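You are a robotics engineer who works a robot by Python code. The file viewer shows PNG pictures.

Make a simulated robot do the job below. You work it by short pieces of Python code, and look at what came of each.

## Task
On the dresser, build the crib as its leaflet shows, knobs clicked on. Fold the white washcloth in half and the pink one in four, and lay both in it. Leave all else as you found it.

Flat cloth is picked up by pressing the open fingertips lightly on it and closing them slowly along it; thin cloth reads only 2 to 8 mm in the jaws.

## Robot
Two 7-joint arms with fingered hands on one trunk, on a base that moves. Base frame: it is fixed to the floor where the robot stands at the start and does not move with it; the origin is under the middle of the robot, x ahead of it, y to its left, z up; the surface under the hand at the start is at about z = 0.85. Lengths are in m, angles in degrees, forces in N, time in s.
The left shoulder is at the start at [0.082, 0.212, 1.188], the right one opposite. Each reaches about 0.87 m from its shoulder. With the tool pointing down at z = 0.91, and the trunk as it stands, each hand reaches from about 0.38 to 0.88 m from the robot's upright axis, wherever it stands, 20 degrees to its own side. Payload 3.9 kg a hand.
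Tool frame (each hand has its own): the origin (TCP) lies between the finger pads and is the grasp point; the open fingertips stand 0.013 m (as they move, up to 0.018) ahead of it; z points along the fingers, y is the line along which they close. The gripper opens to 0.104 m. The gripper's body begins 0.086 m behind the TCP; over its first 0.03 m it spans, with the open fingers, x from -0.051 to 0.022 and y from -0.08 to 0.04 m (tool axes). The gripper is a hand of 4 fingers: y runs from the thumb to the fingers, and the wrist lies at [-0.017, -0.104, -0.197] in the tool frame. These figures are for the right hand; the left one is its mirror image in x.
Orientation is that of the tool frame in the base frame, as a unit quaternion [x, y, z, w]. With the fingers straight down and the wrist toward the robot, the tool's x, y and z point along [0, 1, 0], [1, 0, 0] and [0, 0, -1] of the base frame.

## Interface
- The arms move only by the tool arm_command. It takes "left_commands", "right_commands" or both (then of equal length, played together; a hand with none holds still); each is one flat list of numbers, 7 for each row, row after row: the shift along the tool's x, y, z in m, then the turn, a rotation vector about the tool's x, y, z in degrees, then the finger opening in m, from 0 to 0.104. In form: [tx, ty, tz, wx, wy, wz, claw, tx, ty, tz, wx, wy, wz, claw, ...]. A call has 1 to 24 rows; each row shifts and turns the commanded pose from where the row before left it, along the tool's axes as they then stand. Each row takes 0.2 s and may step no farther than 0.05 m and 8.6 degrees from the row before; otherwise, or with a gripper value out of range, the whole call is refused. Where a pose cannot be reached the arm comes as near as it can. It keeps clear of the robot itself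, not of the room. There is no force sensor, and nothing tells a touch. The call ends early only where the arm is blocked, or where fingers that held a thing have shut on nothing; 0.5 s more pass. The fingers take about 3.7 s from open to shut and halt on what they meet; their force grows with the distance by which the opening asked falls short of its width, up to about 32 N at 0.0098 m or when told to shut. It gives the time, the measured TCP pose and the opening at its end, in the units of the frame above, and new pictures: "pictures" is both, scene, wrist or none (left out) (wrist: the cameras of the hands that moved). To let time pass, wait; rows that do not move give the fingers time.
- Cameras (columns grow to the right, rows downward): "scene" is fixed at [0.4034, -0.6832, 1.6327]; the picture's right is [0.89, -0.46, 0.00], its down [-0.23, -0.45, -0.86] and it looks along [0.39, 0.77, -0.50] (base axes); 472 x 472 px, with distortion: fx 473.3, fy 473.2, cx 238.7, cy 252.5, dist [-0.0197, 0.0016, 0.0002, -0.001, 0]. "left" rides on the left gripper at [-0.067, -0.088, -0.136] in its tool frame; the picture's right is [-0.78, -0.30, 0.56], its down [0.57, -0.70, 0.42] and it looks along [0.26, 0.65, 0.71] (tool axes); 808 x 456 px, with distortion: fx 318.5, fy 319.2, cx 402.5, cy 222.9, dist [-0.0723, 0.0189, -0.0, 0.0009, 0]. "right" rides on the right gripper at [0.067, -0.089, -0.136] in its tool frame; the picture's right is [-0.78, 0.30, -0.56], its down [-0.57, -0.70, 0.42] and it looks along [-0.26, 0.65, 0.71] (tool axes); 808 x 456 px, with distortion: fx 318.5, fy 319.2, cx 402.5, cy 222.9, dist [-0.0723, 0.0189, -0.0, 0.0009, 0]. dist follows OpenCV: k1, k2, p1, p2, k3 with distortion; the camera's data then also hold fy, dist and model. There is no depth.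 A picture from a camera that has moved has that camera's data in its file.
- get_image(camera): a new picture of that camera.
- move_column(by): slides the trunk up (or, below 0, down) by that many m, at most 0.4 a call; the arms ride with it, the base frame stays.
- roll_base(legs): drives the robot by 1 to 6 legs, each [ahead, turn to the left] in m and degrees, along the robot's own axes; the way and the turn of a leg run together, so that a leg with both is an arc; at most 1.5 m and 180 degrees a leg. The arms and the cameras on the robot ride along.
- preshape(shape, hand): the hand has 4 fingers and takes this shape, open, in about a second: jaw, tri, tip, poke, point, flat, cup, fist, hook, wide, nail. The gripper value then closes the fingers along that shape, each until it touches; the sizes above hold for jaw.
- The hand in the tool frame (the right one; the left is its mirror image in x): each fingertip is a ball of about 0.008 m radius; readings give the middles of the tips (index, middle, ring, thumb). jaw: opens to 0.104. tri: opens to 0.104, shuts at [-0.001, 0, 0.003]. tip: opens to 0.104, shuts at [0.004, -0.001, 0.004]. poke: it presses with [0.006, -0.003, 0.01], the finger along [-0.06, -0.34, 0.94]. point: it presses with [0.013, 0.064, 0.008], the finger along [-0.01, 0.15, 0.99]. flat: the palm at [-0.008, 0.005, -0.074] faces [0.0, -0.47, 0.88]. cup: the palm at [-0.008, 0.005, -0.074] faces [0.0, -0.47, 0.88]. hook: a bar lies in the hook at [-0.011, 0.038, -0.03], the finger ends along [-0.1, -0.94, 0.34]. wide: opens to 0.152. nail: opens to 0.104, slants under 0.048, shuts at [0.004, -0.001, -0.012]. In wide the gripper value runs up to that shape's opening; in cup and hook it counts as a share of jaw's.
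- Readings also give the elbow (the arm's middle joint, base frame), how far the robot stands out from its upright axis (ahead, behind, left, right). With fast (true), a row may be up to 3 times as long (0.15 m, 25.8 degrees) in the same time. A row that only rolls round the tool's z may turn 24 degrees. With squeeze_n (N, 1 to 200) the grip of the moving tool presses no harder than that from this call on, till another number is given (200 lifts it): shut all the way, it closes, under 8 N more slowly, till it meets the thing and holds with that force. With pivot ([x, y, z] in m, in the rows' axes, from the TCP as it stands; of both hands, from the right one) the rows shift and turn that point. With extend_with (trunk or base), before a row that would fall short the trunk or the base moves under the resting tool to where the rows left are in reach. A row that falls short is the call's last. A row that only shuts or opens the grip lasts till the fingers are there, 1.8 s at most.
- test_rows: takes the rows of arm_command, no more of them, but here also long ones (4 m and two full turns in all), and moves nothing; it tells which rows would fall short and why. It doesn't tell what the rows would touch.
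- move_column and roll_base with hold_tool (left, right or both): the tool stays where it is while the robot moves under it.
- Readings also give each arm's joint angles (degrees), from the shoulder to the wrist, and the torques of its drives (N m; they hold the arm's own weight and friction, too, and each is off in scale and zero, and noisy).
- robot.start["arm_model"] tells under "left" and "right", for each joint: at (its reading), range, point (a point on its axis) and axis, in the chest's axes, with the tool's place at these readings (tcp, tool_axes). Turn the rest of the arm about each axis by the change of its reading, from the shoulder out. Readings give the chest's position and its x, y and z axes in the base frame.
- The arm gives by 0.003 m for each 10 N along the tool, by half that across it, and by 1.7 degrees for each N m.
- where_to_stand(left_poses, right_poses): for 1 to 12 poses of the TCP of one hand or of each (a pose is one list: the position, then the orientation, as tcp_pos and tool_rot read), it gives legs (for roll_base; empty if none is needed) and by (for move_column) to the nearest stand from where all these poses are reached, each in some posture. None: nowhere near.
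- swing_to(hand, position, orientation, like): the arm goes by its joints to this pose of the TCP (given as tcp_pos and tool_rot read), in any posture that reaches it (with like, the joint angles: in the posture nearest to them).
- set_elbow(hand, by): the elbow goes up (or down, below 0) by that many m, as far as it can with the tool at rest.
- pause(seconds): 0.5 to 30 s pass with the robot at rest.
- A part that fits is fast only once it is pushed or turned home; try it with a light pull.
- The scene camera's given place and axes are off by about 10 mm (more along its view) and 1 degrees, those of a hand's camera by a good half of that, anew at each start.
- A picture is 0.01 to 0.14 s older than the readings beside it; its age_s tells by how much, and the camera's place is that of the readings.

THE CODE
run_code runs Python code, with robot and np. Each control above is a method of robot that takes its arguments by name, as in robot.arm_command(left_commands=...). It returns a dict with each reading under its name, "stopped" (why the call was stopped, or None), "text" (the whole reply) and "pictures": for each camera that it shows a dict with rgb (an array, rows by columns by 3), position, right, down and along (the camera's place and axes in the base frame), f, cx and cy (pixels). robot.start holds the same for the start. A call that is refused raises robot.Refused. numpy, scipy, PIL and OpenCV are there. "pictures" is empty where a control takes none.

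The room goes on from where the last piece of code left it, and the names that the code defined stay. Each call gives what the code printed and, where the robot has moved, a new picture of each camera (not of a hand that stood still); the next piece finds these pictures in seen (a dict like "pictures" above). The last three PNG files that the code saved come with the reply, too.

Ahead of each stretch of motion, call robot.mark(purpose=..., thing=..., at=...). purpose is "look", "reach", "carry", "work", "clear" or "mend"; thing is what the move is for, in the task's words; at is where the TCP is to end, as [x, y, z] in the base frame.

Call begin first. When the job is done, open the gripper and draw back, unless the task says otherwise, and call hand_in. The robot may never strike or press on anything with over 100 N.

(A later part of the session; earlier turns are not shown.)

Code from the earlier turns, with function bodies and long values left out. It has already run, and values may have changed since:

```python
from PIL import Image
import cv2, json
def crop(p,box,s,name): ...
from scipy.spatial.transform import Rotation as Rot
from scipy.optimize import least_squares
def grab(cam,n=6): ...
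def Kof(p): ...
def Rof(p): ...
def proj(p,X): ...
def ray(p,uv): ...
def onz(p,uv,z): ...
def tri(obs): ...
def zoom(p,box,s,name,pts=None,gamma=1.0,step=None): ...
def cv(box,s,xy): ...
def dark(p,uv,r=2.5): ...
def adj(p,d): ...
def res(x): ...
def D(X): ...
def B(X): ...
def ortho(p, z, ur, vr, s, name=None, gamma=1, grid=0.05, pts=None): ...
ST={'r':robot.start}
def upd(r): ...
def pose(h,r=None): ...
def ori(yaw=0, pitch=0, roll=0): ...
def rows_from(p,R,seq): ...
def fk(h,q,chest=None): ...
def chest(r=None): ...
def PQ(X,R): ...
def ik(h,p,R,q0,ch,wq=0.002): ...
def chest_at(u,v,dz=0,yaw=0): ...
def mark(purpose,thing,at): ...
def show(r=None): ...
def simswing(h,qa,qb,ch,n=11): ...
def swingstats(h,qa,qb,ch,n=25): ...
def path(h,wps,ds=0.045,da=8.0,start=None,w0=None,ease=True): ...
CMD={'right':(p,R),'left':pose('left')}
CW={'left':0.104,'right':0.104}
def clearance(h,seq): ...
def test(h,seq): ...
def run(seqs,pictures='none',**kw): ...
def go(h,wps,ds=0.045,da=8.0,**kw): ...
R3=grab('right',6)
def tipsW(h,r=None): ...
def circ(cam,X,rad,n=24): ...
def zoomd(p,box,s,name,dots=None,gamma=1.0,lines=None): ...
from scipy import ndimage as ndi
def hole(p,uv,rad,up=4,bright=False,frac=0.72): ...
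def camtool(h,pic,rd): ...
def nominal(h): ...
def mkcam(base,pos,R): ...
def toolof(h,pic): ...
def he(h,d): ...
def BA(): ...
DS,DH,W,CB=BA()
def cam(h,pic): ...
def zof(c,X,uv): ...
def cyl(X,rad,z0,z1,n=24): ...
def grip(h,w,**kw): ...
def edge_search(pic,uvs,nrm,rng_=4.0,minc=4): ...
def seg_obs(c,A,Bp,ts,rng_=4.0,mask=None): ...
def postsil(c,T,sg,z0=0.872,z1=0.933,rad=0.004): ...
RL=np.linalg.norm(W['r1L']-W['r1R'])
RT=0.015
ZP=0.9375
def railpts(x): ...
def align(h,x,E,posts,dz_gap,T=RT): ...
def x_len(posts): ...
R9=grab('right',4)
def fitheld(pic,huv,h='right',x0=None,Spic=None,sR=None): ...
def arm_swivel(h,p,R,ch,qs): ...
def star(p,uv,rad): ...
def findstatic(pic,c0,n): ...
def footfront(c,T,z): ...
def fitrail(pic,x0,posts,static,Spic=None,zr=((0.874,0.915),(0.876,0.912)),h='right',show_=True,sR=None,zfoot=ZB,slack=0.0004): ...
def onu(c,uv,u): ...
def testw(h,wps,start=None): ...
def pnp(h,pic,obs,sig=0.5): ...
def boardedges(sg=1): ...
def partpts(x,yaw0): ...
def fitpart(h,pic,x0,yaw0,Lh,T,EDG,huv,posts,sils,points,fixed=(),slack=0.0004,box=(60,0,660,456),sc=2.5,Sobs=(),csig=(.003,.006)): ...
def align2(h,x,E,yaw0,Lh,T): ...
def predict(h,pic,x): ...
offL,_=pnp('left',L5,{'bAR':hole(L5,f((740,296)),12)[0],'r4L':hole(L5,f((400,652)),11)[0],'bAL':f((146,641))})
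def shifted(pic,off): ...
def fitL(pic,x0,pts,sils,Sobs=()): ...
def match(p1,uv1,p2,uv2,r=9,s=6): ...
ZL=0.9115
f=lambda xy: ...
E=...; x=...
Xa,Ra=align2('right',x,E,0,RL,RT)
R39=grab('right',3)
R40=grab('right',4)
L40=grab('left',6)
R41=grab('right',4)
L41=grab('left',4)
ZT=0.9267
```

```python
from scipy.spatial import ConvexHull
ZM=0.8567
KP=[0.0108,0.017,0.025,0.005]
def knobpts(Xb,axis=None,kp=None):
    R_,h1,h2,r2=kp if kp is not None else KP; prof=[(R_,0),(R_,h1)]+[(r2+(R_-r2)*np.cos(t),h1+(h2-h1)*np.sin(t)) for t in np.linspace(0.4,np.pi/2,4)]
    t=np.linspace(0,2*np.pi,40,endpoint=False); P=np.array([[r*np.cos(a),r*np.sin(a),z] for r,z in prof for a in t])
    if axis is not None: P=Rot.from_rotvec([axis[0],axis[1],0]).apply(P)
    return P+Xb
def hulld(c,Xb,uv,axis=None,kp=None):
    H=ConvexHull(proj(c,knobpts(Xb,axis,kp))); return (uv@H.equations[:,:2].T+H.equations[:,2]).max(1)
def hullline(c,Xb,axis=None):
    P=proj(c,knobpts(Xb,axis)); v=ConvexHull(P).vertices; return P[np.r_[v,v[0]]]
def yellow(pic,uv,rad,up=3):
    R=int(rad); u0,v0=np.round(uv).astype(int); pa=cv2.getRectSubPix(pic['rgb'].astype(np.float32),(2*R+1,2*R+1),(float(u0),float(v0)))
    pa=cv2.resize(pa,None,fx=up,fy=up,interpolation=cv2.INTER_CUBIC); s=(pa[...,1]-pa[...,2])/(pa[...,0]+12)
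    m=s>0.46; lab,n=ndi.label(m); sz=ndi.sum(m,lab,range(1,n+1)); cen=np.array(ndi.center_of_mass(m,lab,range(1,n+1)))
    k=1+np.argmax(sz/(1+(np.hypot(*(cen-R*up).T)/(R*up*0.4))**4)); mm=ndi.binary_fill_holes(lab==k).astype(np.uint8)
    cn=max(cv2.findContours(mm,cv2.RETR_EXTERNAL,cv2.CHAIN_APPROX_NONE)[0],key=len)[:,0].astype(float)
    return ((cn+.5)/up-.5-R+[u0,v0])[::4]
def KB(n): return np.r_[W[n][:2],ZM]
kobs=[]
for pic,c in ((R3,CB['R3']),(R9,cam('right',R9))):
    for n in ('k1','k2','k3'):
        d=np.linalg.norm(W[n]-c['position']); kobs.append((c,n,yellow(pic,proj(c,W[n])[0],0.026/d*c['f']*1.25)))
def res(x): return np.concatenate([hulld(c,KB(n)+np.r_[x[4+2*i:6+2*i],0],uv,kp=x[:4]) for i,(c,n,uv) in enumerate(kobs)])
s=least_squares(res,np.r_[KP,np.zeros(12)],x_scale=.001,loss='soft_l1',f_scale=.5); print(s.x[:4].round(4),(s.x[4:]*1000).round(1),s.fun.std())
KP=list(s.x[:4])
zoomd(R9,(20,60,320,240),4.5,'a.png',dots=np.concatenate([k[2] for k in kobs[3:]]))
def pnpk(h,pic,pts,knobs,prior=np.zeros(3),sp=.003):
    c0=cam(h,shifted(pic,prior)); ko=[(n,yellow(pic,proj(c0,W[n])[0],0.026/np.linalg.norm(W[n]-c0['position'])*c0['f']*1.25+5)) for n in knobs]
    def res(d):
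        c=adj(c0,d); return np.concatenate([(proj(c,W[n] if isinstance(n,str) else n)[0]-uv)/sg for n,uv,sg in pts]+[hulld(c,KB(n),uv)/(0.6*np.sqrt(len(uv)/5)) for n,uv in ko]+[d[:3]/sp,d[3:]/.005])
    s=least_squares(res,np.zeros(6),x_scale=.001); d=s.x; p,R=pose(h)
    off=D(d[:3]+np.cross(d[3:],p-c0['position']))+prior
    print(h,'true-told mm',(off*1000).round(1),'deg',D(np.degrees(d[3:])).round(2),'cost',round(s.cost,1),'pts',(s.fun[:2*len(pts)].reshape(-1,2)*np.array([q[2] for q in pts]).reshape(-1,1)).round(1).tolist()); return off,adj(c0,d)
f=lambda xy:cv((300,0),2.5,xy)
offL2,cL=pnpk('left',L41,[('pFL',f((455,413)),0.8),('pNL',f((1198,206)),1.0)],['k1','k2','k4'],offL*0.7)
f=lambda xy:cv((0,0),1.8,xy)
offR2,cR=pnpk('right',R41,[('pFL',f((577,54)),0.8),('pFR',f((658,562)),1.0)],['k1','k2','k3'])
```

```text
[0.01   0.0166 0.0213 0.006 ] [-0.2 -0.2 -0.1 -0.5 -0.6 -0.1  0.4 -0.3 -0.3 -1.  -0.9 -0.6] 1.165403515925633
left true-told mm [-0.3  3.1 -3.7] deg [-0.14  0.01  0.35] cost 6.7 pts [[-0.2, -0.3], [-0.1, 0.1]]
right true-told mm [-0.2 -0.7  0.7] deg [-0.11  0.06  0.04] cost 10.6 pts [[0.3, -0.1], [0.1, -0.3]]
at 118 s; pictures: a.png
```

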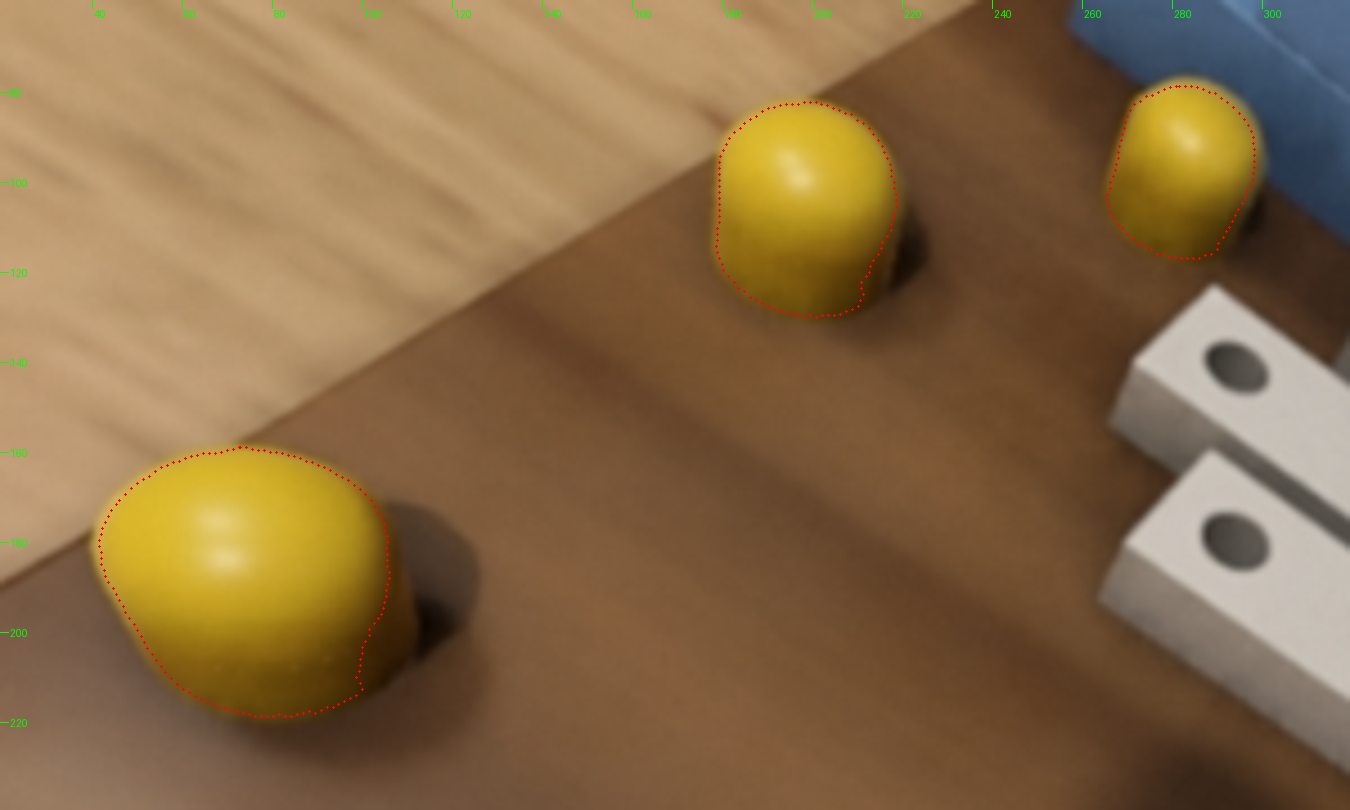

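```python
def hulledges(c,Xb,rg=3,axis=None,n=28,keep=None):
    P=hullline(c,Xb,axis); s=np.r_[0,np.cumsum(np.linalg.norm(np.diff(P,axis=0),axis=1))]; t=np.linspace(0,s[-1],n,endpoint=False)
    f=lambda t:np.stack([np.interp(t%s[-1],s,P[:,0]),np.interp(t%s[-1],s,P[:,1])],1)
    uv=f(t); d=f(t+1)-f(t-1); nr=np.stack([d[:,1],-d[:,0]],1); nr/=np.linalg.norm(nr,axis=1)[:,None]
    nr*=np.sign(((uv-uv.mean(0))*nr).sum(1))[:,None]
    out=[]; g=c['rgb'].astype(float)
    for e,nn in zip(edge_search(c,uv,nr,rg),nr):
        if e is None: continue
        q=np.round(e-2.2*nn).astype(int); px=g[q[1],q[0]]
        if (px[1]-px[2])/(px[0]+12)>0.3 and (keep is None or keep(e)): out.append(e)
    return np.array(out)
KP=[0.0107,0.0166,0.0225,0.006]
for it in range(2):
    kobs=[(c,n,hulledges(c,KB(n))) for c,n,_ in kobs]
    s=least_squares(res,np.r_[KP,np.zeros(12)],x_scale=.001,loss='soft_l1',f_scale=.4); print(s.x[:4].round(4),(s.x[4:]*1000).round(1),s.fun.std()); KP=list(s.x[:4])
KH=0.0135   # fingertip height on the knob
GR=np.array([0.7436,-0.2707,ZM+KH+0.0037]); GL=np.array([0.7448,0.1299,ZM+KH+0.0037])
sr=path('right',[([0.715,-0.262,0.965],ori(68),0.07),(GR-offR2+[0,0,0.03],ori(70),0.04)],ds=0.02)
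sl=path('left',[([0.72,0.16,0.955],ori(-68),0.07),(GL-offL2+[0,0,0.03],ori(-70),0.04)],ds=0.02)
print(len(sr),len(sl),test('right',sr),test('left',sl),clearance('right',sr),clearance('left',sl))
```

```text
[0.0108 0.0148 0.0244 0.0014] [-0.  -0.8 -0.4 -1.1  0.2 -0.2  0.6 -0.4 -0.1 -1.3 -0.2 -0.7] 0.8089258592482412
[0.011  0.0139 0.0245 0.0014] [ 0.1 -0.6 -0.2 -1.1  0.3 -0.2  0.7 -0.4  0.  -1.3 -0.  -0.7] 0.7400679685256764
8 8 every row is in reach every row is in reach -0.009 -0.005
at 118 s; pictures: scene
```

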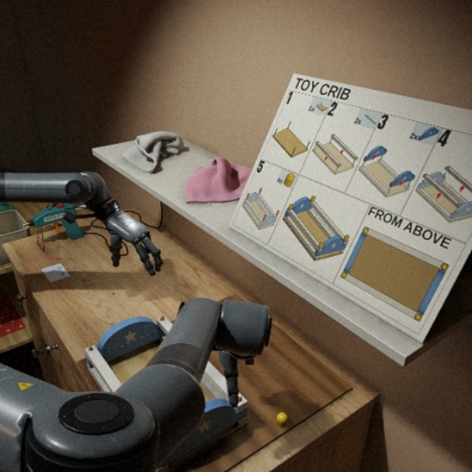

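```python
KP=[0.0109,0.0145,0.0244,0.002]
r=upd(robot.move_column(by=-0.12,hold_tool='both')); show()
sr=path('right',[([0.695,-0.275,0.965],ori(42),0.07),(GR-offR2+[0,0,0.028],ori(40),0.04)],ds=0.02)
sl=path('left',[([0.71,0.165,0.955],ori(-42),0.07),(GL-offL2+[0,0,0.028],ori(-40),0.04)],ds=0.02)
print(len(sr),len(sl),test('right',sr),test('left',sl),clearance('right',sr),clearance('left',sl))
if min(clearance('right',sr),clearance('left',sl))>0.015:
    run({'right':sr,'left':sl})
    R42=grab('right',4); L42=grab('left',4); S42=grab('scene',4)
    c=cam('right',shifted(R42,offR2)); zoomd(c,(240,160,560,420),3.5,'a.png',lines=[hullline(c,KB('k4'))],gamma=.7)
    c=cam('left',shifted(L42,offL2)); zoomd(c,(240,160,560,420),3.5,'b.png',lines=[hullline(c,KB(k)) for k in ('k1','k2','k3')],gamma=.7)
    print(ST['r']['right_fingertips'],ST['r']['left_fingertips'])
```

```text
left [0.6802 0.2199 1.0093] ypr [-59.84  -5.04   0.1 ] w 0.1011 q [35.9, 77.7, -26.6, 112.9, 102.1, -60.7, -23.7] elb [0.314 0.477 1.156]
right [ 0.6591 -0.2198  1.001 ] ypr [ 5.517e+01  2.200e-01 -5.000e-02] w 0.1029 q [66.8, 90.3, -65.5, 121.3, 104.6, -46.5, -12.2] elb [ 0.315 -0.496  1.245]
t 120.2 base [ 0.122 -0.014] 0.28 chest [ 0.12  -0.011  1.184] stopped None
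8 8 every row is in reach every row is in reach 0.038 0.029
right at [ 0.7427 -0.2699  0.9021] err mm [-1.1  0.1  0.9] deg [0.11 0.2  0.26] w 0.0411 q [60.1, 77.1, -71.1, 101.7, 90.7, -38.2, -4.3] elb [ 0.36 -0.48  1.19] t 122.3
left at [0.7447 0.1265 0.9048] err mm [-0.4 -0.3 -0.8] deg [-0.22 -0.08 -0.02] w 0.0414 q [45.0, 55.5, -48.6, 103.8, 62.6, -55.9, 12.2] elb [0.39 0.41 1.09] t 122.3
[[0.0084, 0.0283, 0.004], [-0.0111, 0.0271, 0.0035], [-0.0297, -0.007, -0.0555], [-0.0004, -0.028, 0.0026]] [[-0.0085, 0.0281, 0.0031], [0.011, 0.029, 0.0044], [0.0296, -0.0068, -0.0552], [-0.0016, -0.0256, 0.0032]]
at 122 s; pictures: scene, right, left, a.png, b.png
```

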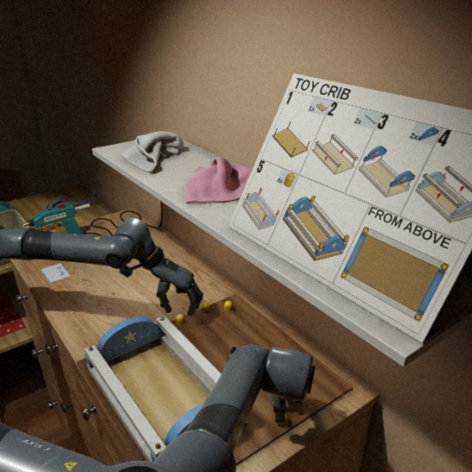

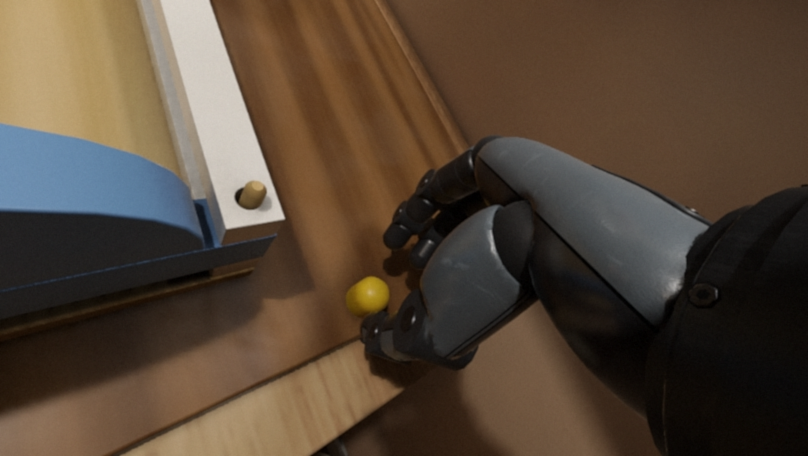

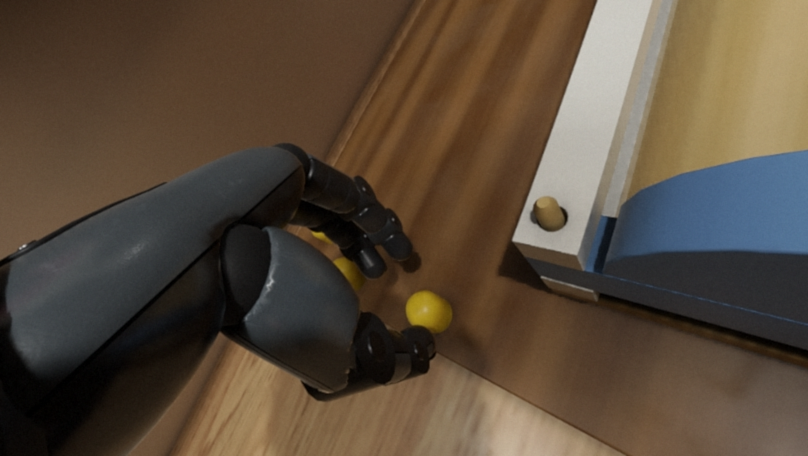

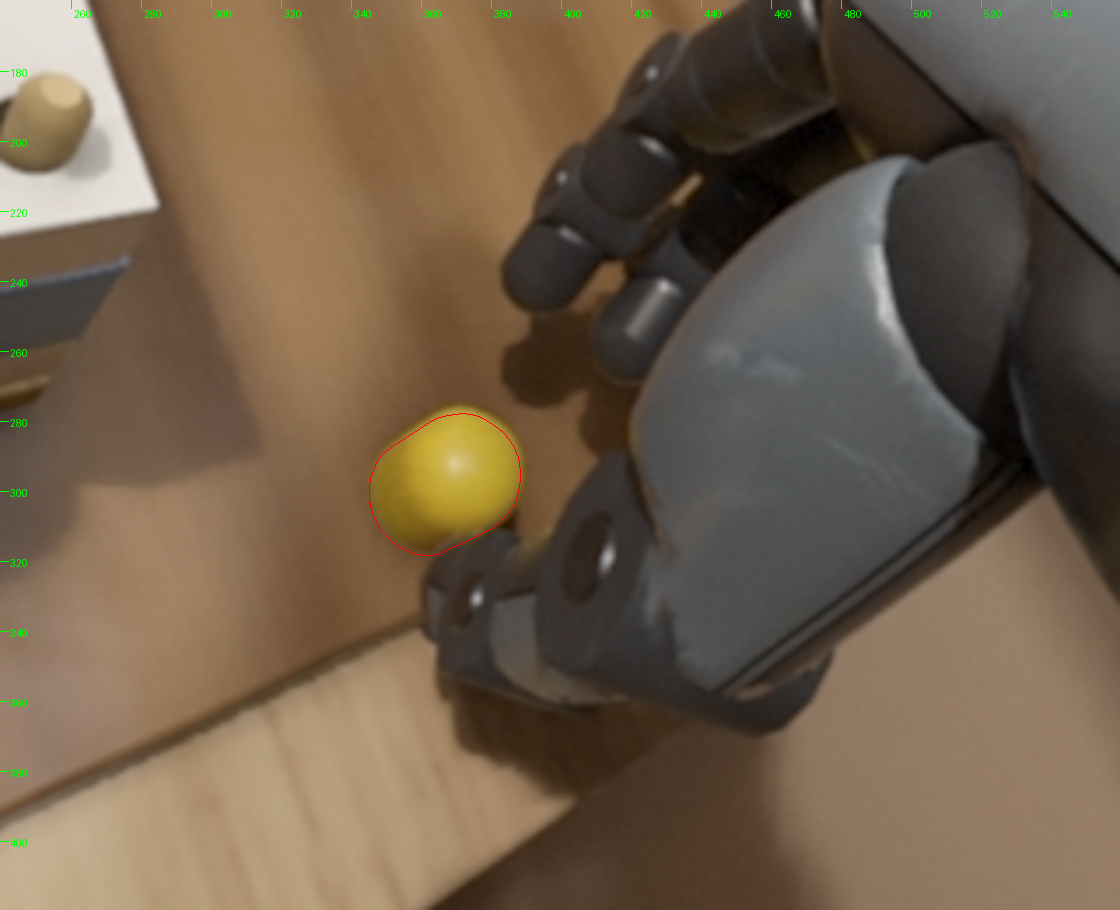

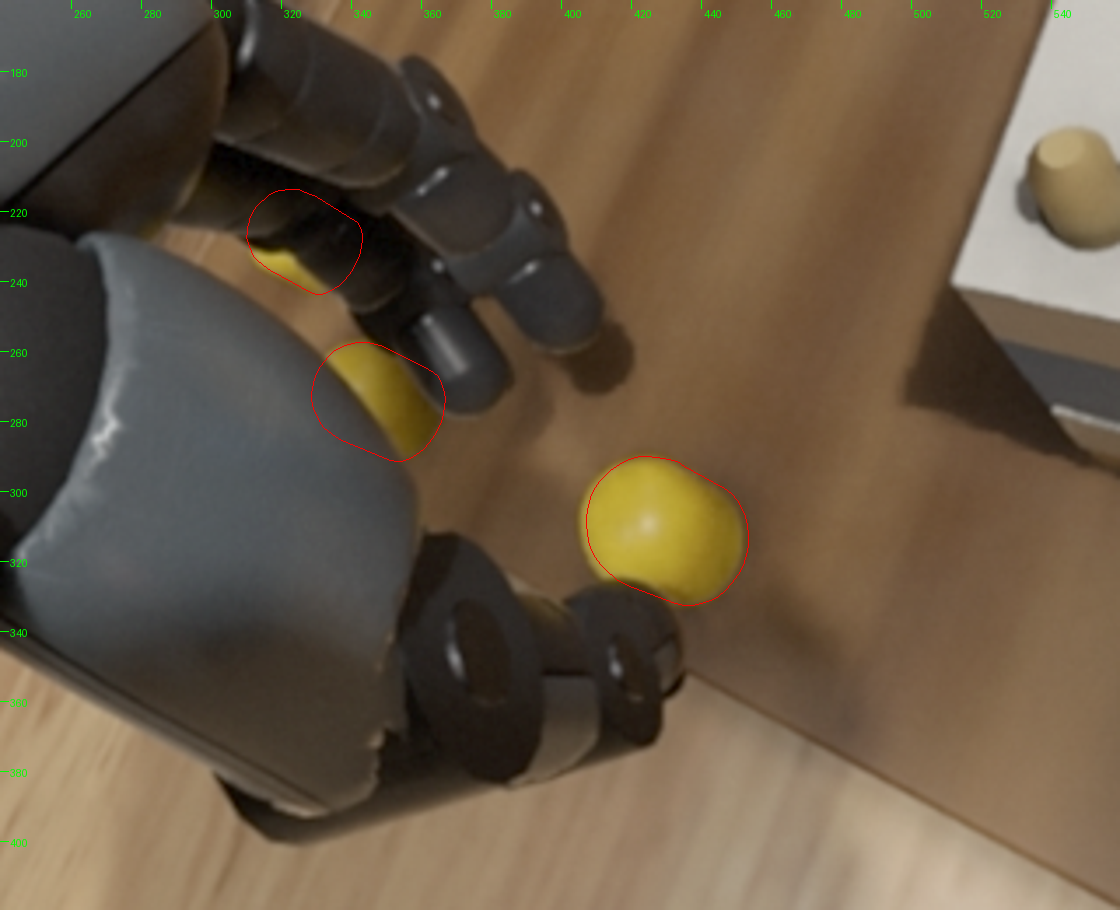

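```python
def findknob(c,X0,free='xy',keep=None,name=None,box=None,rgs=(4,3,2),axis0=(0,0),tilt=0.0):
    x=np.r_[X0,axis0]
    for rg in rgs:
        uv=hulledges(c,x[:3],rg,x[3:],n=36,keep=keep)
        def res(y): return np.r_[hulld(c,y[:3],uv,y[3:])/0.5,(y[:2]-X0[:2])/.004,(y[2]-X0[2])/(1e-5 if free=='xy' else 0.0015),(y[3:]-axis0)/max(tilt,1e-4)]
        s=least_squares(res,x,x_scale=[.001]*3+[.03]*2,loss='soft_l1'); x=s.x
    if name: zoomd(c,box or (320,230,480,360),6,name,dots=uv,lines=[hullline(c,x[:3],x[3:])],gamma=.7)
    print('knob',D(x[:3]).round(4),'tilt',np.degrees(x[3:]).round(1),'n',len(uv),'rms',(s.fun[:len(uv)].std()*.5).round(2)); return x
KH=0.0125
def pickpose(h,Kb,R,off):
    sx=-0.0012 if h=='right' else 0.001
    X=D(Kb+[0,0,KH+0.0037]-R.apply([sx,0.0012,0])); return X-off
kR=findknob(cam('right',shifted(R42,offR2)),KB('k4'),keep=lambda e:e[1]<308 or e[0]<358); kL=findknob(cam('left',shifted(L42,offL2)),KB('k1'),keep=lambda e:e[1]<322 or e[0]>438)
GR=pickpose('right',kR[:3],ori(40),offR2)+[0.0007,0,-0.0005]; GL=pickpose('left',kL[:3],ori(-40),offL2)+[0.0003,0.0003,0.0005]; print(GR,GL)
run({'right':path('right',[(GR,ori(40),0.034)],ds=0.011),'left':path('left',[(GL,ori(-40),0.034)],ds=0.011)})
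r=run({h:[(CMD[h][0],CMD[h][1],0.0)] for h in ('left','right')},squeeze_n=12); print(r['right_fingertips'],r['left_fingertips'])
R43=grab('right',4); L43=grab('left',4); RD43=ST['r']
c=cam('right',shifted(R43,offR2)); zoomd(c,(320,220,480,360),6,'a.png',lines=[hullline(c,kR[:3])],gamma=.7)
c=cam('left',shifted(L43,offL2)); zoomd(c,(320,230,480,370),6,'b.png',lines=[hullline(c,kL[:3])],gamma=.7)
```

```text
knob [ 0.7443 -0.27    0.8567] tilt [-0. -0.] n 28 rms 0.26
knob [0.7457 0.1306 0.8567] tilt [ 0. -0.] n 28 rms 0.19
[ 0.74354311 -0.26915222  0.8716616 ] [0.74478433 0.12786646 0.87711239]
right at [ 0.7423 -0.2687  0.8725] err mm [-1.2  0.4  0.8] deg [0.11 0.2  0.26] w 0.0333 q [57.8, 75.0, -72.1, 100.2, 88.1, -35.5, -4.0] elb [ 0.36 -0.48  1.18] t 124.0
left at [0.7448 0.1268 0.8768] err mm [-0.  -1.1 -0.3] deg [-0.25  0.03 -0.02] w 0.0348 q [43.1, 54.1, -49.9, 102.0, 60.4, -53.4, 11.5] elb [0.39 0.41 1.08] t 124.0
left at [0.7448 0.127  0.8768] err mm [ 0.  -0.9 -0.3] deg [-0.25  0.03 -0.02] w 0.0174 q [43.1, 54.1, -49.9, 102.0, 60.4, -53.4, 11.5] elb [0.39 0.41 1.08] t 125.7
right at [ 0.7423 -0.2687  0.8724] err mm [-1.2  0.4  0.7] deg [0.11 0.2  0.26] w 0.015 q [57.8, 75.0, -72.1, 100.2, 88.1, -35.5, -4.0] elb [ 0.36 -0.48  1.18] t 125.7
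[[0.0081, 0.0122, 0.0028], [-0.0112, 0.014, 0.0029], [-0.0302, -0.0066, -0.0597], [0.0002, -0.0155, 0.0028]] [[-0.0087, 0.0152, 0.003], [0.0107, 0.0147, 0.002], [0.0299, -0.0072, -0.0595], [0.0005, -0.0143, 0.002]]
at 126 s; pictures: scene, right, left, a.png, b.png
```

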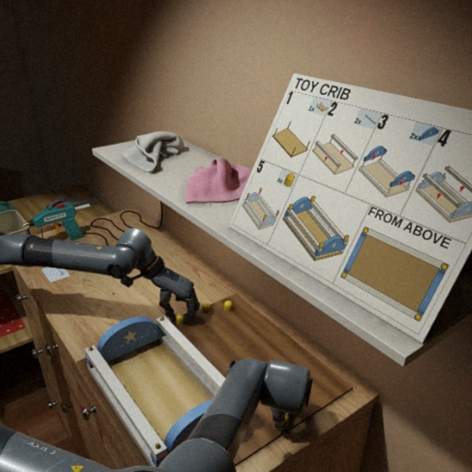

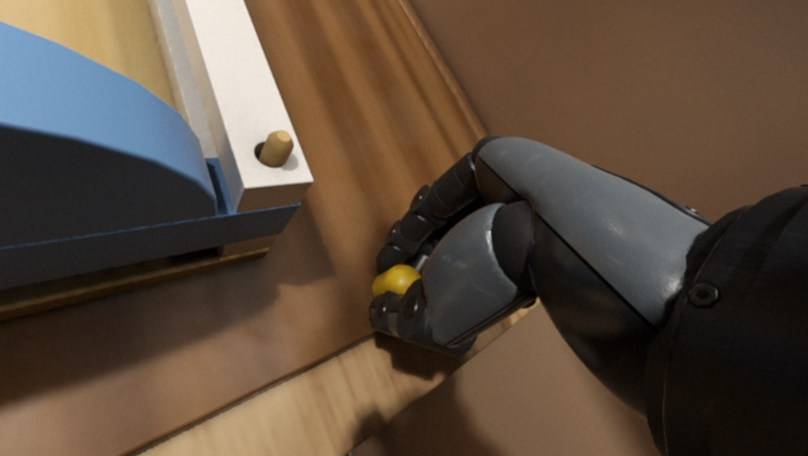

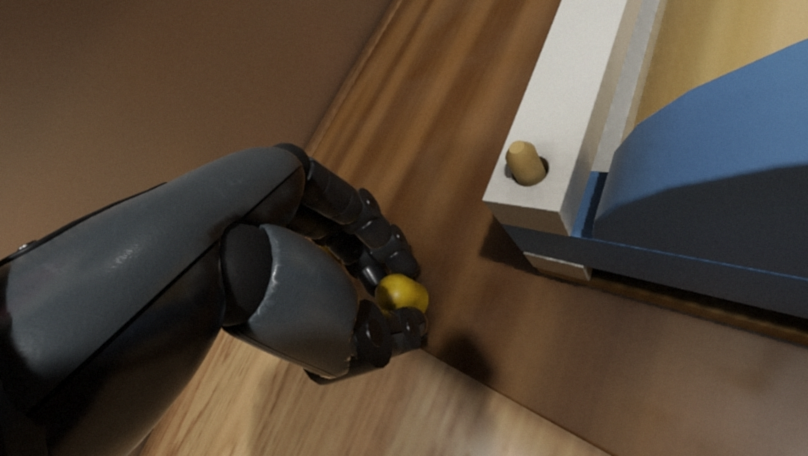

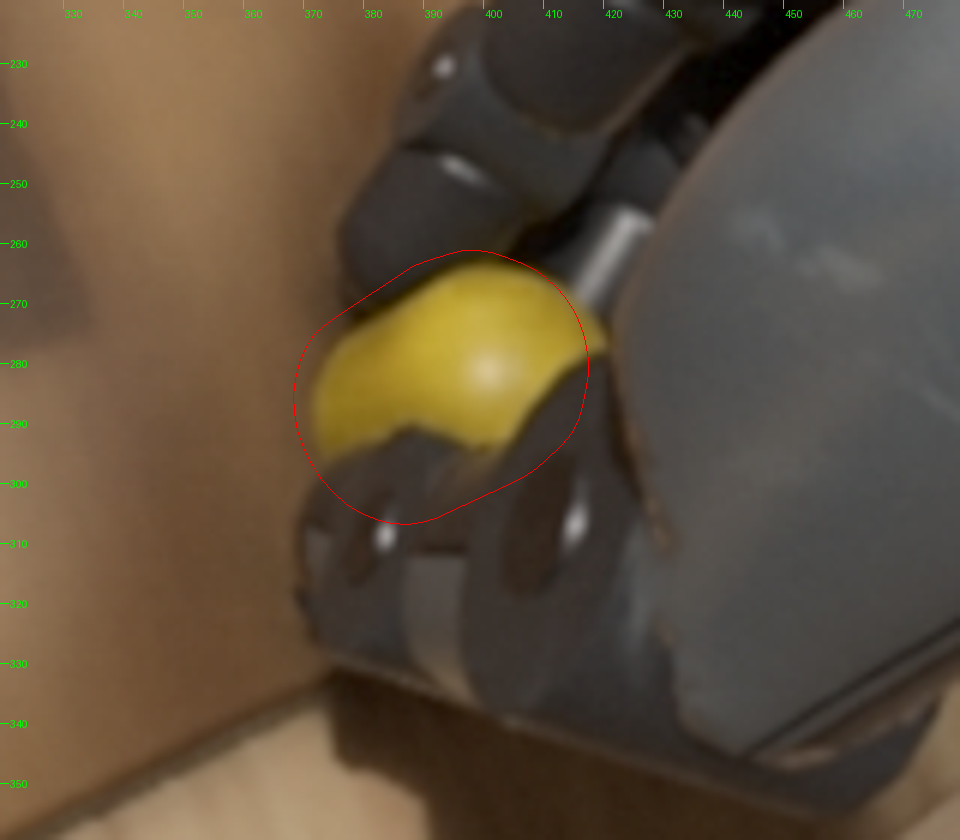

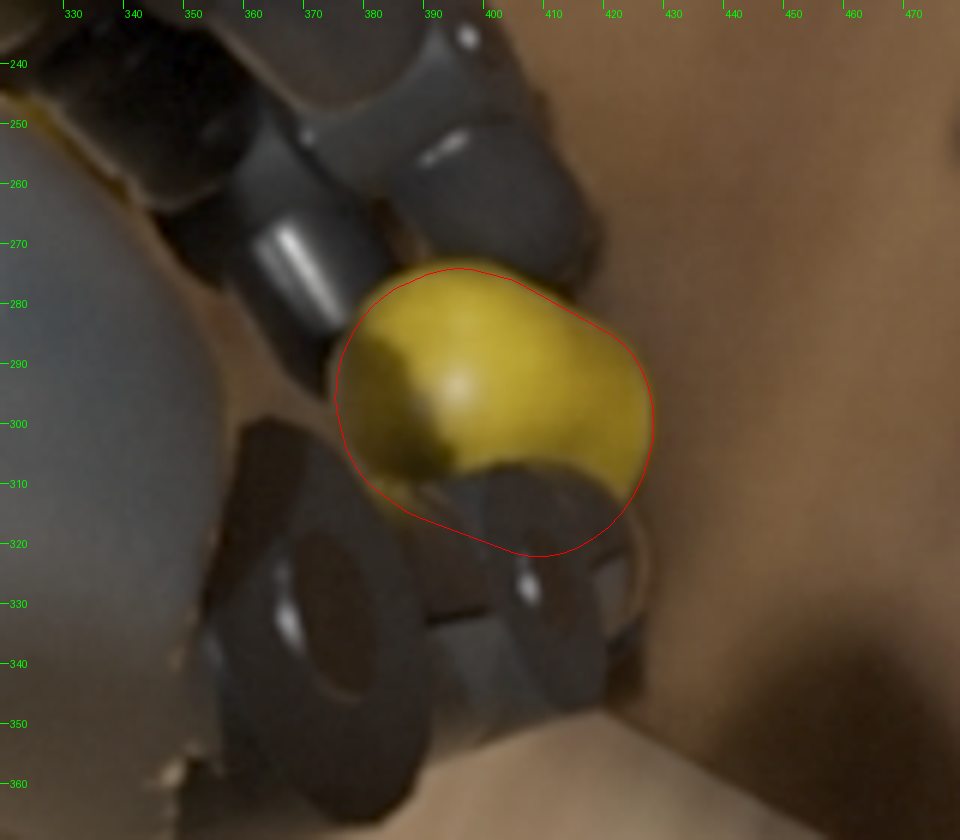

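```python
KT={}
def knobtool(h,c_used,x,off):
    p,R=pose(h); KT[h]=(R.inv().apply(x[:3]-(p+B(off))),R.inv().apply(Rot.from_rotvec([x[3],x[4],0]).apply([0,0,1.]))); print(h,'knob in tool',KT[h][0].round(4),KT[h][1].round(3))
kR2=findknob(cam('right',shifted(R43,offR2)),kR[:3],keep=lambda e:e[1]<277 or (e[0]<378 and e[1]<294)); knobtool('right',None,kR2,offR2)
kL2=findknob(cam('left',shifted(L43,offL2)),kL[:3],keep=lambda e:e[1]<300 or (e[0]>424 and e[1]<308)); knobtool('left',None,kL2,offL2)
def over(h,post,R,gap,off): return D(np.r_[W[post][:2],ZP+gap]-R.apply(KT[h][0]))-off
W['tFL']=W['tFL']+[0.0006,-0.0002,0]; W['pFL']=np.r_[W['tFL'][:2],ZP]
HR=over('right','tNR',ori(90),0.012,np.array([-0.0015,-0.001,0])); HL=over('left','tFL',ori(-65),0.012,offL2); print(HR,HL)
sr=path('right',[(GR+[-0.001,-0.002,0.03],ori(40),0),([0.69,-0.285,0.955],ori(48),0),([0.55,-0.27,0.985],ori(80),0),(HR+[0,0,0.008],ori(90),0),(HR,ori(90),0)],ds=0.03)
sl=path('left',[(GL+[-0.001,0.001,0.03],ori(-40),0),([0.712,0.125,0.955],ori(-45),0),(HL+[0.006,0.008,0.004],ori(-62),0),(HL,ori(-65),0)],ds=0.016)
print(len(sr),len(sl),test('right',sr),test('left',sl),clearance('right',sr),clearance('left',sl))
if min(clearance('right',sr),clearance('left',sl))>0.01:
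    mark('carry','crib knobs',HR-[0,0,0.023]); run({'right':sr,'left':sl})
    R44=grab('right',6); L44=grab('left',6); S44=grab('scene',6)
```

```text
knob [ 0.7459 -0.2721  0.8567] tilt [0. 0.] n 18 rms 0.2
right knob in tool [-0.0046  0.0012  0.0164] [ 0.004 -0.001 -1.   ]
knob [0.7462 0.1303 0.8567] tilt [0. 0.] n 20 rms 0.47
left knob in tool [0.0013 0.0012 0.0164] [-0.004  0.002 -1.   ]
[ 0.49138011 -0.22385194  0.96591973] [0.67306854 0.08124706 0.96959812]
12 10 every row is in reach every row is in reach 0.036 0.023
right at [ 0.4905 -0.2241  0.967 ] err mm [-0.9 -0.2  1.1] deg [ 0.12  0.1  -0.02] w 0.015 q [54.7, 109.4, -57.3, 140.3, 132.9, -50.7, -58.8] elb [ 0.23 -0.51  1.28] t 128.7
left at [0.6723 0.0797 0.9695] err mm [-0.8 -1.5 -0.1] deg [-0.39  0.3   0.05] w 0.0159 q [48.7, 59.9, -43.4, 115.2, 82.7, -63.6, -7.1] elb [0.39 0.42 1.12] t 128.7
at 129 s; pictures: scene, right, left
```

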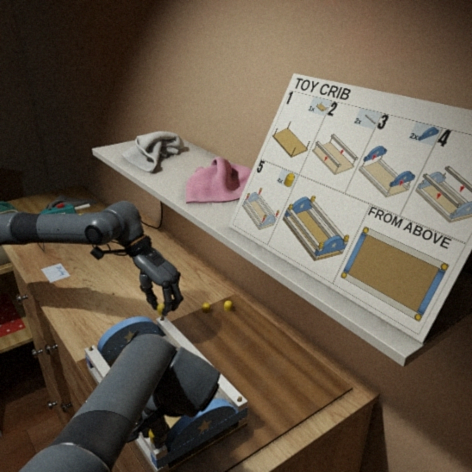

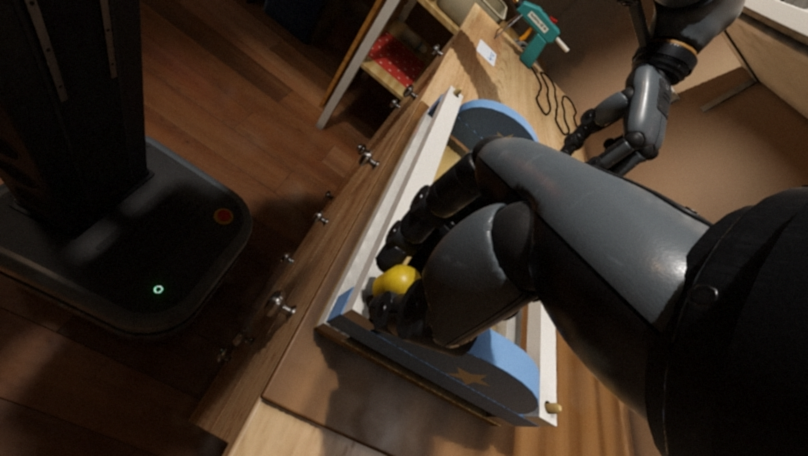

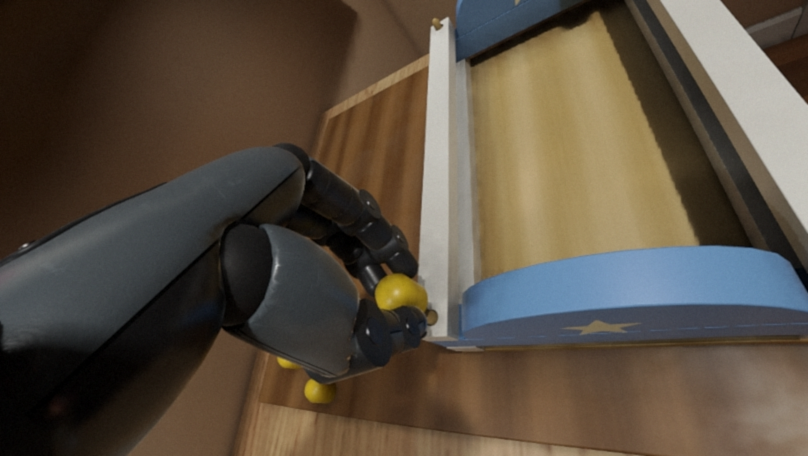

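```python
def knobnow(h,off):
    p,R=pose(h); a=R.apply(KT[h][1]); return p+B(off)+R.apply(KT[h][0]),np.array([-a[1],a[0]])
cs=cam('scene',S44)
offR3=np.array([-0.0015,-0.001,0])
c=cam('right',shifted(R44,offR3)); zoomd(c,(300,70,590,440),3.5,'a.png',lines=[hullline(c,*knobnow('right',offR3))],dots=proj(c,[W[n] for n in ('pFR','pNL','pNR')]),gamma=.6)
c=cam('left',shifted(L44,offL2)); zoomd(c,(280,0,660,420),3.2,'b.png',lines=[hullline(c,*knobnow('left',offL2))],dots=proj(c,[W[n] for n in ('pFR','pFL','k2')]),gamma=.6)
zoomd(cs,(135,290,195,335),12,'c1.png',lines=[hullline(cs,*knobnow('left',offL2))],dots=proj(cs,[W['pFL']]),gamma=.6)
zoomd(cs,(130,415,190,460),12,'c2.png',lines=[hullline(cs,*knobnow('right',offR3))],dots=proj(cs,[W['pNR']]),gamma=.5)
def side(files,name):
    ims=[Image.open(f) for f in files]; I=Image.new('RGB',(sum(i.width for i in ims),max(i.height for i in ims))); x=0
    for i in ims: I.paste(i,(x,0)); x+=i.width
    I.save(name)
import os
side(['c1.png','c2.png'],'c.png'); os.remove('c1.png'); os.remove('c2.png')
```

```text
at 129 s; pictures: a.png, b.png, c.png
```

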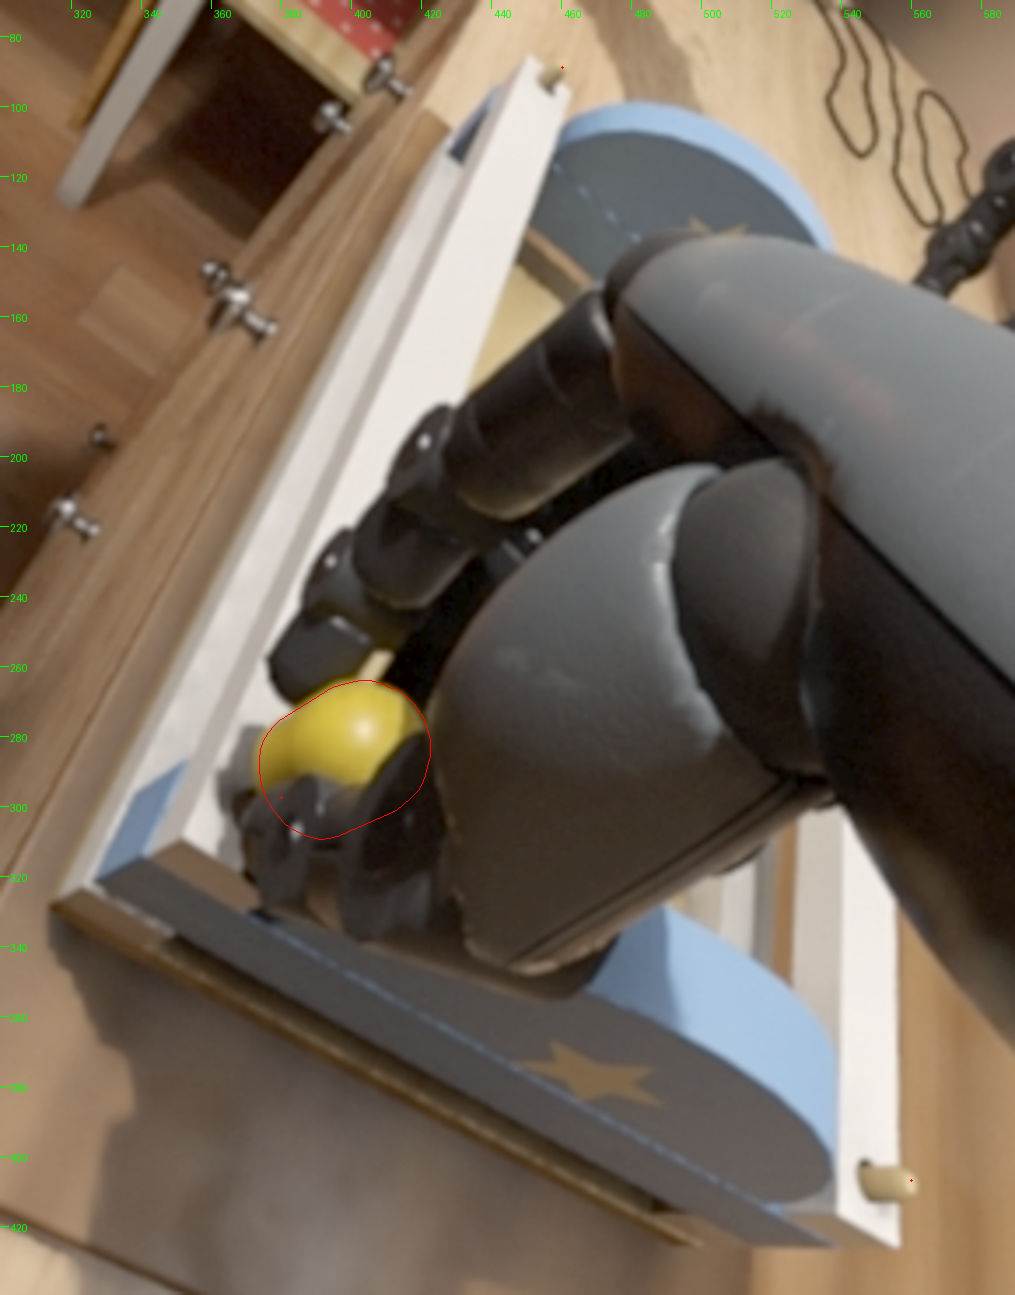

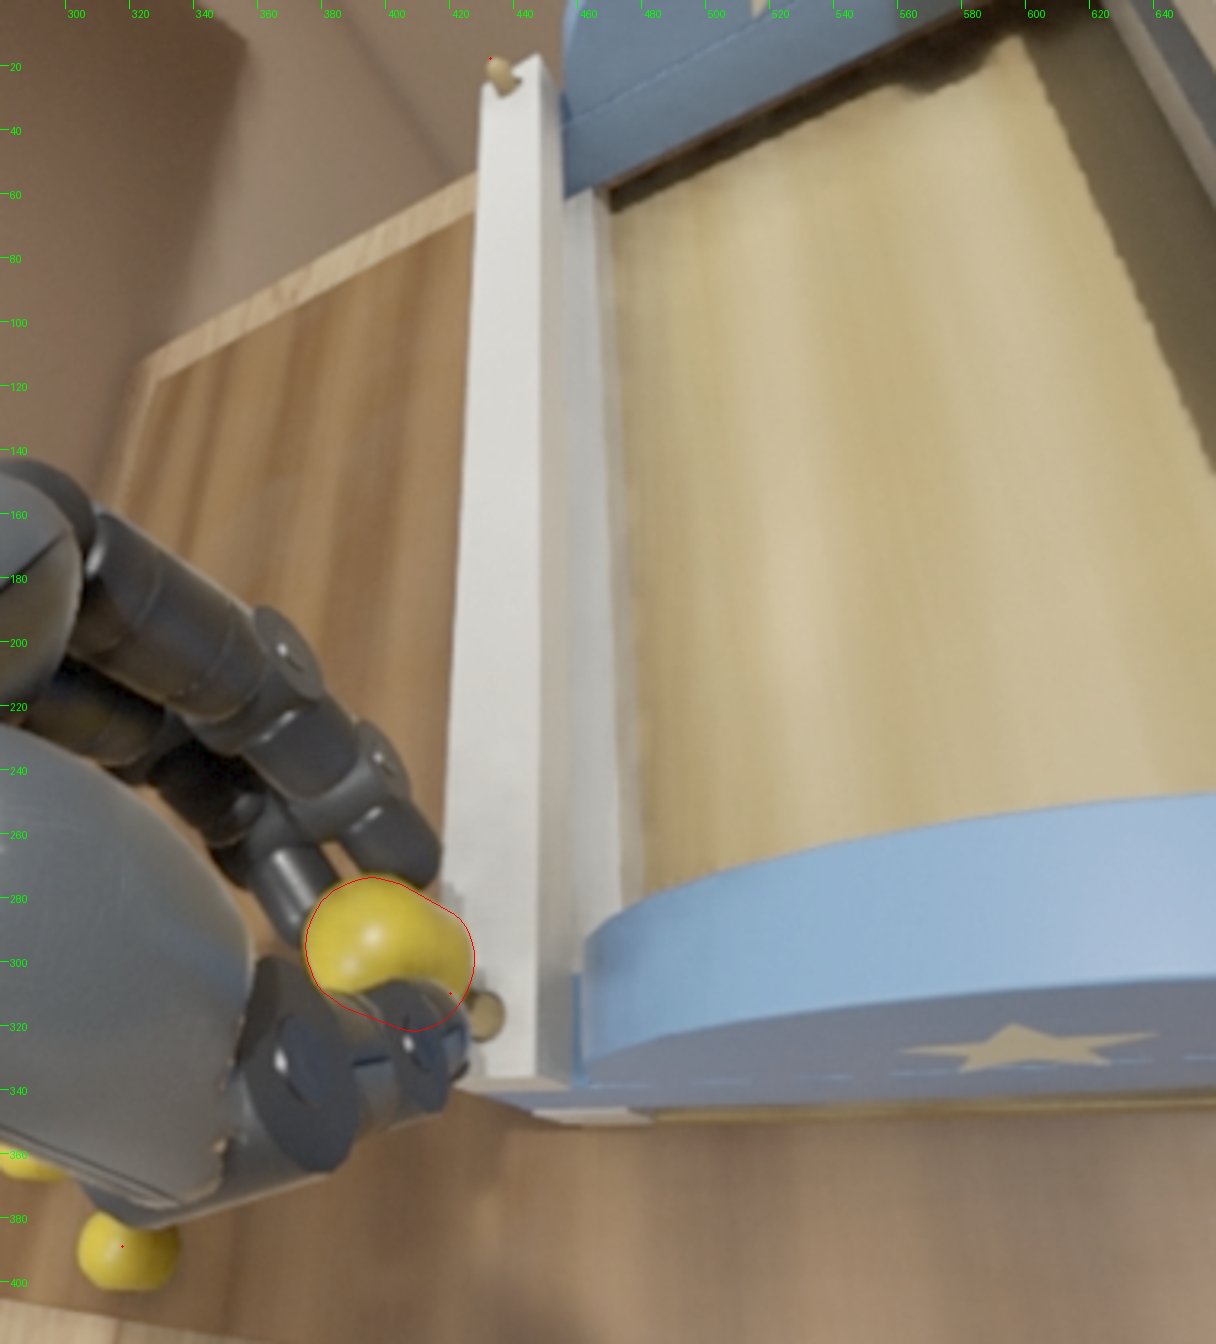

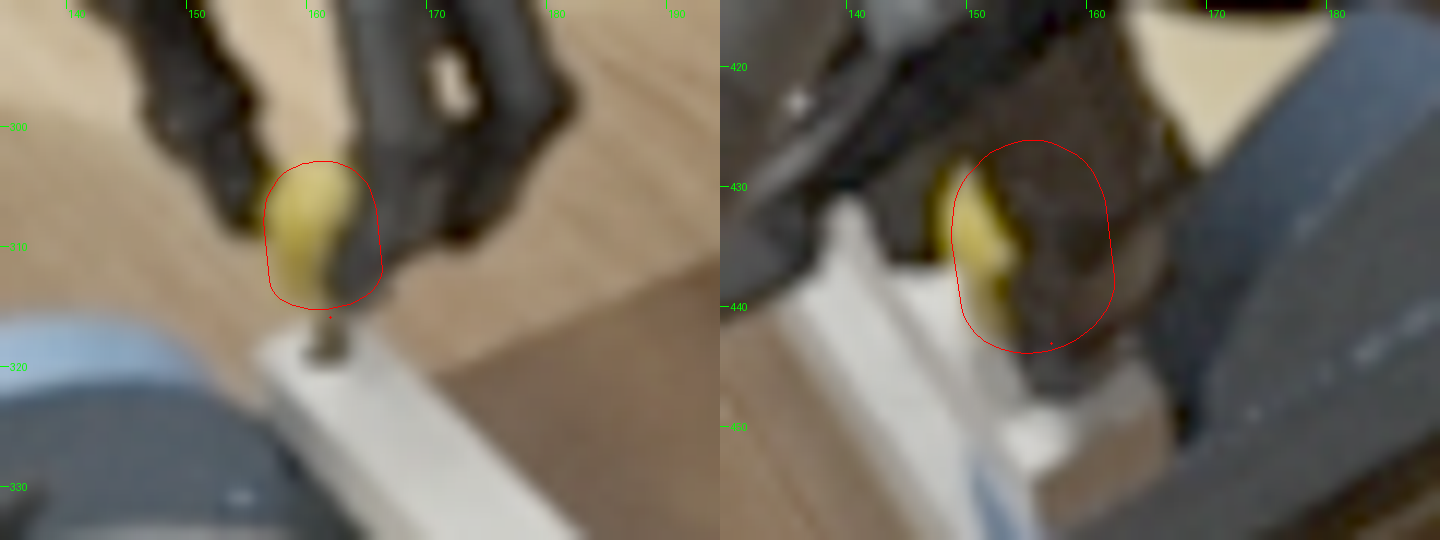

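```python
def railE(which):
    L,R_=(W['tFL'],W['tFR']) if which=='F' else (W['tNL'],W['tNR']); sh=B([-0.0007,0,0]) if which=='F' else B([0.0007,0,0])
    L=np.r_[L[:2],ZT]+sh; R_=np.r_[R_[:2],ZT]+sh; e=(L-R_)/np.linalg.norm(L-R_); n=np.cross(e,[0,0,1.])
    c=lambda a,b:(L+e*0.011 if a>0 else R_-e*0.011)+b*n*0.011
    return {'far':(c(1,1),c(-1,1)),'near':(c(1,-1),c(-1,-1)),'L':(c(1,-1),c(1,1)),'R':(c(-1,-1),c(-1,1)),'hL':L,'hR':R_}
def fitknob(h,pic,prior,pts,edges,keep,post,Spic=None,skeep=None,knobs=(),name='a.png',box=(280,0,660,456)):
    c0=cam(h,shifted(pic,prior)); K0,ax=knobnow(h,prior); cs=cam('scene',Spic) if Spic is not None else None
    def st(x):
        c=adj(c0,x[:6]); K=c['position']+Rot.from_rotvec(x[3:6]).apply(K0-c0['position'])+x[6:9]; return c,K,ax+x[9:11]
    x=np.zeros(11); eo=[];ko=[];kv=np.zeros((0,2));sv=np.zeros((0,2))
    def res(x):
        c,K,a=st(x); r=[(proj(c,W[n] if isinstance(n,str) else n)[0]-uv)/sg for n,uv,sg in pts]
        for (A,Bp),ob in eo:
            X=A+np.outer([o[0] for o in ob],Bp-A); uv=proj(c,X); px=c['f']/np.linalg.norm(X-c['position'],axis=1)
            r.append(np.array([(u-o[1])@o[2] for u,o in zip(uv,ob)])/np.hypot(0.4,0.0004*px)/np.sqrt(max(len(ob)/3,1)))
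        for n,uv in ko: r.append(hulld(c,KB(n),uv)/(0.7*np.sqrt(len(uv)/4)))
        if len(kv): r.append(hulld(c,K,kv,a)/(0.4*np.sqrt(len(kv)/6)))
        if len(sv): r.append(hulld(cs,K,sv,a)/(0.35*np.sqrt(max(len(sv)/2,1))))
        return np.concatenate(r+[x[:3]/.003,x[3:6]/.005,x[6:9]/.0008,x[9:]/.03])
    for it,rg in enumerate((0,4,2.5,2)):
        if it:
            c,K,a=st(x); eo=[(E[:2],seg_obs(c,E[0],E[1],np.linspace(E[2],E[3],6),rg)) for E in edges]; eo=[e for e in eo if e[1]]
            ko=[(n,hulledges(c,KB(n),rg)) for n in knobs]; ko=[k for k in ko if len(k[1])>3]; kv=hulledges(c,K,min(rg,3),a,36,keep)
            if cs is not None: sv=hulledges(cs,K,2,a,20,skeep).reshape(-1,2)
        s=least_squares(res,x,x_scale=[.001]*9+[.03]*2,loss='soft_l1'); x=s.x
    c,K,a=st(x); e=D(K-np.r_[W[post][:2],ZP]); p,R=pose(h); off=prior+D(x[:3]+np.cross(x[3:6],p-c0['position']))
    print(h,'cost',round(s.cost,1),'off',(off*1000).round(1),'inhand',(D(x[6:9])*1000).round(1),'tilt',np.degrees(a).round(1),'pts',(s.fun[:2*len(pts)].reshape(-1,2)*np.array([q[2] for q in pts]).reshape(-1,1)).round(1).tolist(),'scene n',len(sv))
    print('   knob-post mm',(e*1000).round(2))
    if name: zoomd(pic,box,2.6,name,dots=[o[1] for E,ob in eo for o in ob]+list(kv)+[q[1] for q in pts],lines=[hullline(c,K,a)],gamma=.6)
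    return e,off
F=railE('F'); N=railE('N')
SAo=B([0.5848,0.0845+0.011,ZL+0.016]); SBo=B([0.5835,-0.224-0.011,ZL+0.016])
f=lambda xy:cv((280,0),3.2,xy)
ptsL=[('pFR',f((494,60)),0.7),(F['hL'],f((485,1015)),1.0),(SAo,f((1027,1048)),2.5)]
edL=[(*F['far'],0.15,0.95),(*F['near'],0.05,0.95),(*F['L'],0.1,0.7),(*N['far'],0.1,0.6)]
keepL=lambda e:e[1]<300 or (e[0]>424 and e[1]<308)
for Sp in (None,S44): eL,oL=fitknob('left',L44,offL2,ptsL,edL,keepL,'tFL',Sp,lambda e:e[0]<159.5,knobs=['k2'],name='b.png')
f=lambda xy:cv((300,70),3.5,xy)
ptsR=[('pFR',f((910,1184)),0.8),('pNL',f((557,66)),0.8),(N['R'][0],f((183,840)),1.0),(SBo,f((592,1076)),2.0)]
edR=[(*N['near'],0.05,0.95),(*N['far'],0.05,0.4),(*N['R'],0.1,0.6),(*F['far'],0.75,0.97),(*F['near'],0.75,0.9)]
keepR=lambda e:e[1]<277 or (e[0]<378 and e[1]<294)
for Sp in (None,S44): eR,oR=fitknob('right',R44,offR3,ptsR,edR,keepR,'tNR',Sp,lambda e:e[0]<150.5 and e[1]<437,name='a.png')
```

```text
left cost 7.1 off [-0.7  1.3 -2.8] inhand [0.2 0.1 0.3] tilt [ 2.  -0.2] pts [[-0.3, -0.1], [-0.3, 0.4], [-0.4, 1.1]] scene n 0
   knob-post mm [-1.04 -3.27 13.06]
left cost 8.2 off [-0.6  1.3 -2.8] inhand [0.3 0.  0.3] tilt [ 1.8 -0.5] pts [[-0.4, -0.1], [-0.1, 0.4], [-0.2, 1.0]] scene n 8
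   knob-post mm [-0.88 -3.33 13.11]
right cost 5.6 off [-1.2 -0.4 -0.2] inhand [-0.6 -0.5 -0.2] tilt [-0.4 -0.5] pts [[0.5, -0.1], [1.7, 0.3], [-0.4, -0.3], [0.3, 0.3]] scene n 0
   knob-post mm [-1.2  -0.09 12.69]
right cost 6.3 off [-1.6 -0.4  0.1] inhand [-0.6 -0.5 -0.1] tilt [-0.4 -0.5] pts [[0.5, -0.3], [1.6, 0.4], [-0.0, 0.1], [0.5, 0.3]] scene n 4
   knob-post mm [-1.67 -0.16 13.1 ]
at 129 s; pictures: b.png, a.png
```

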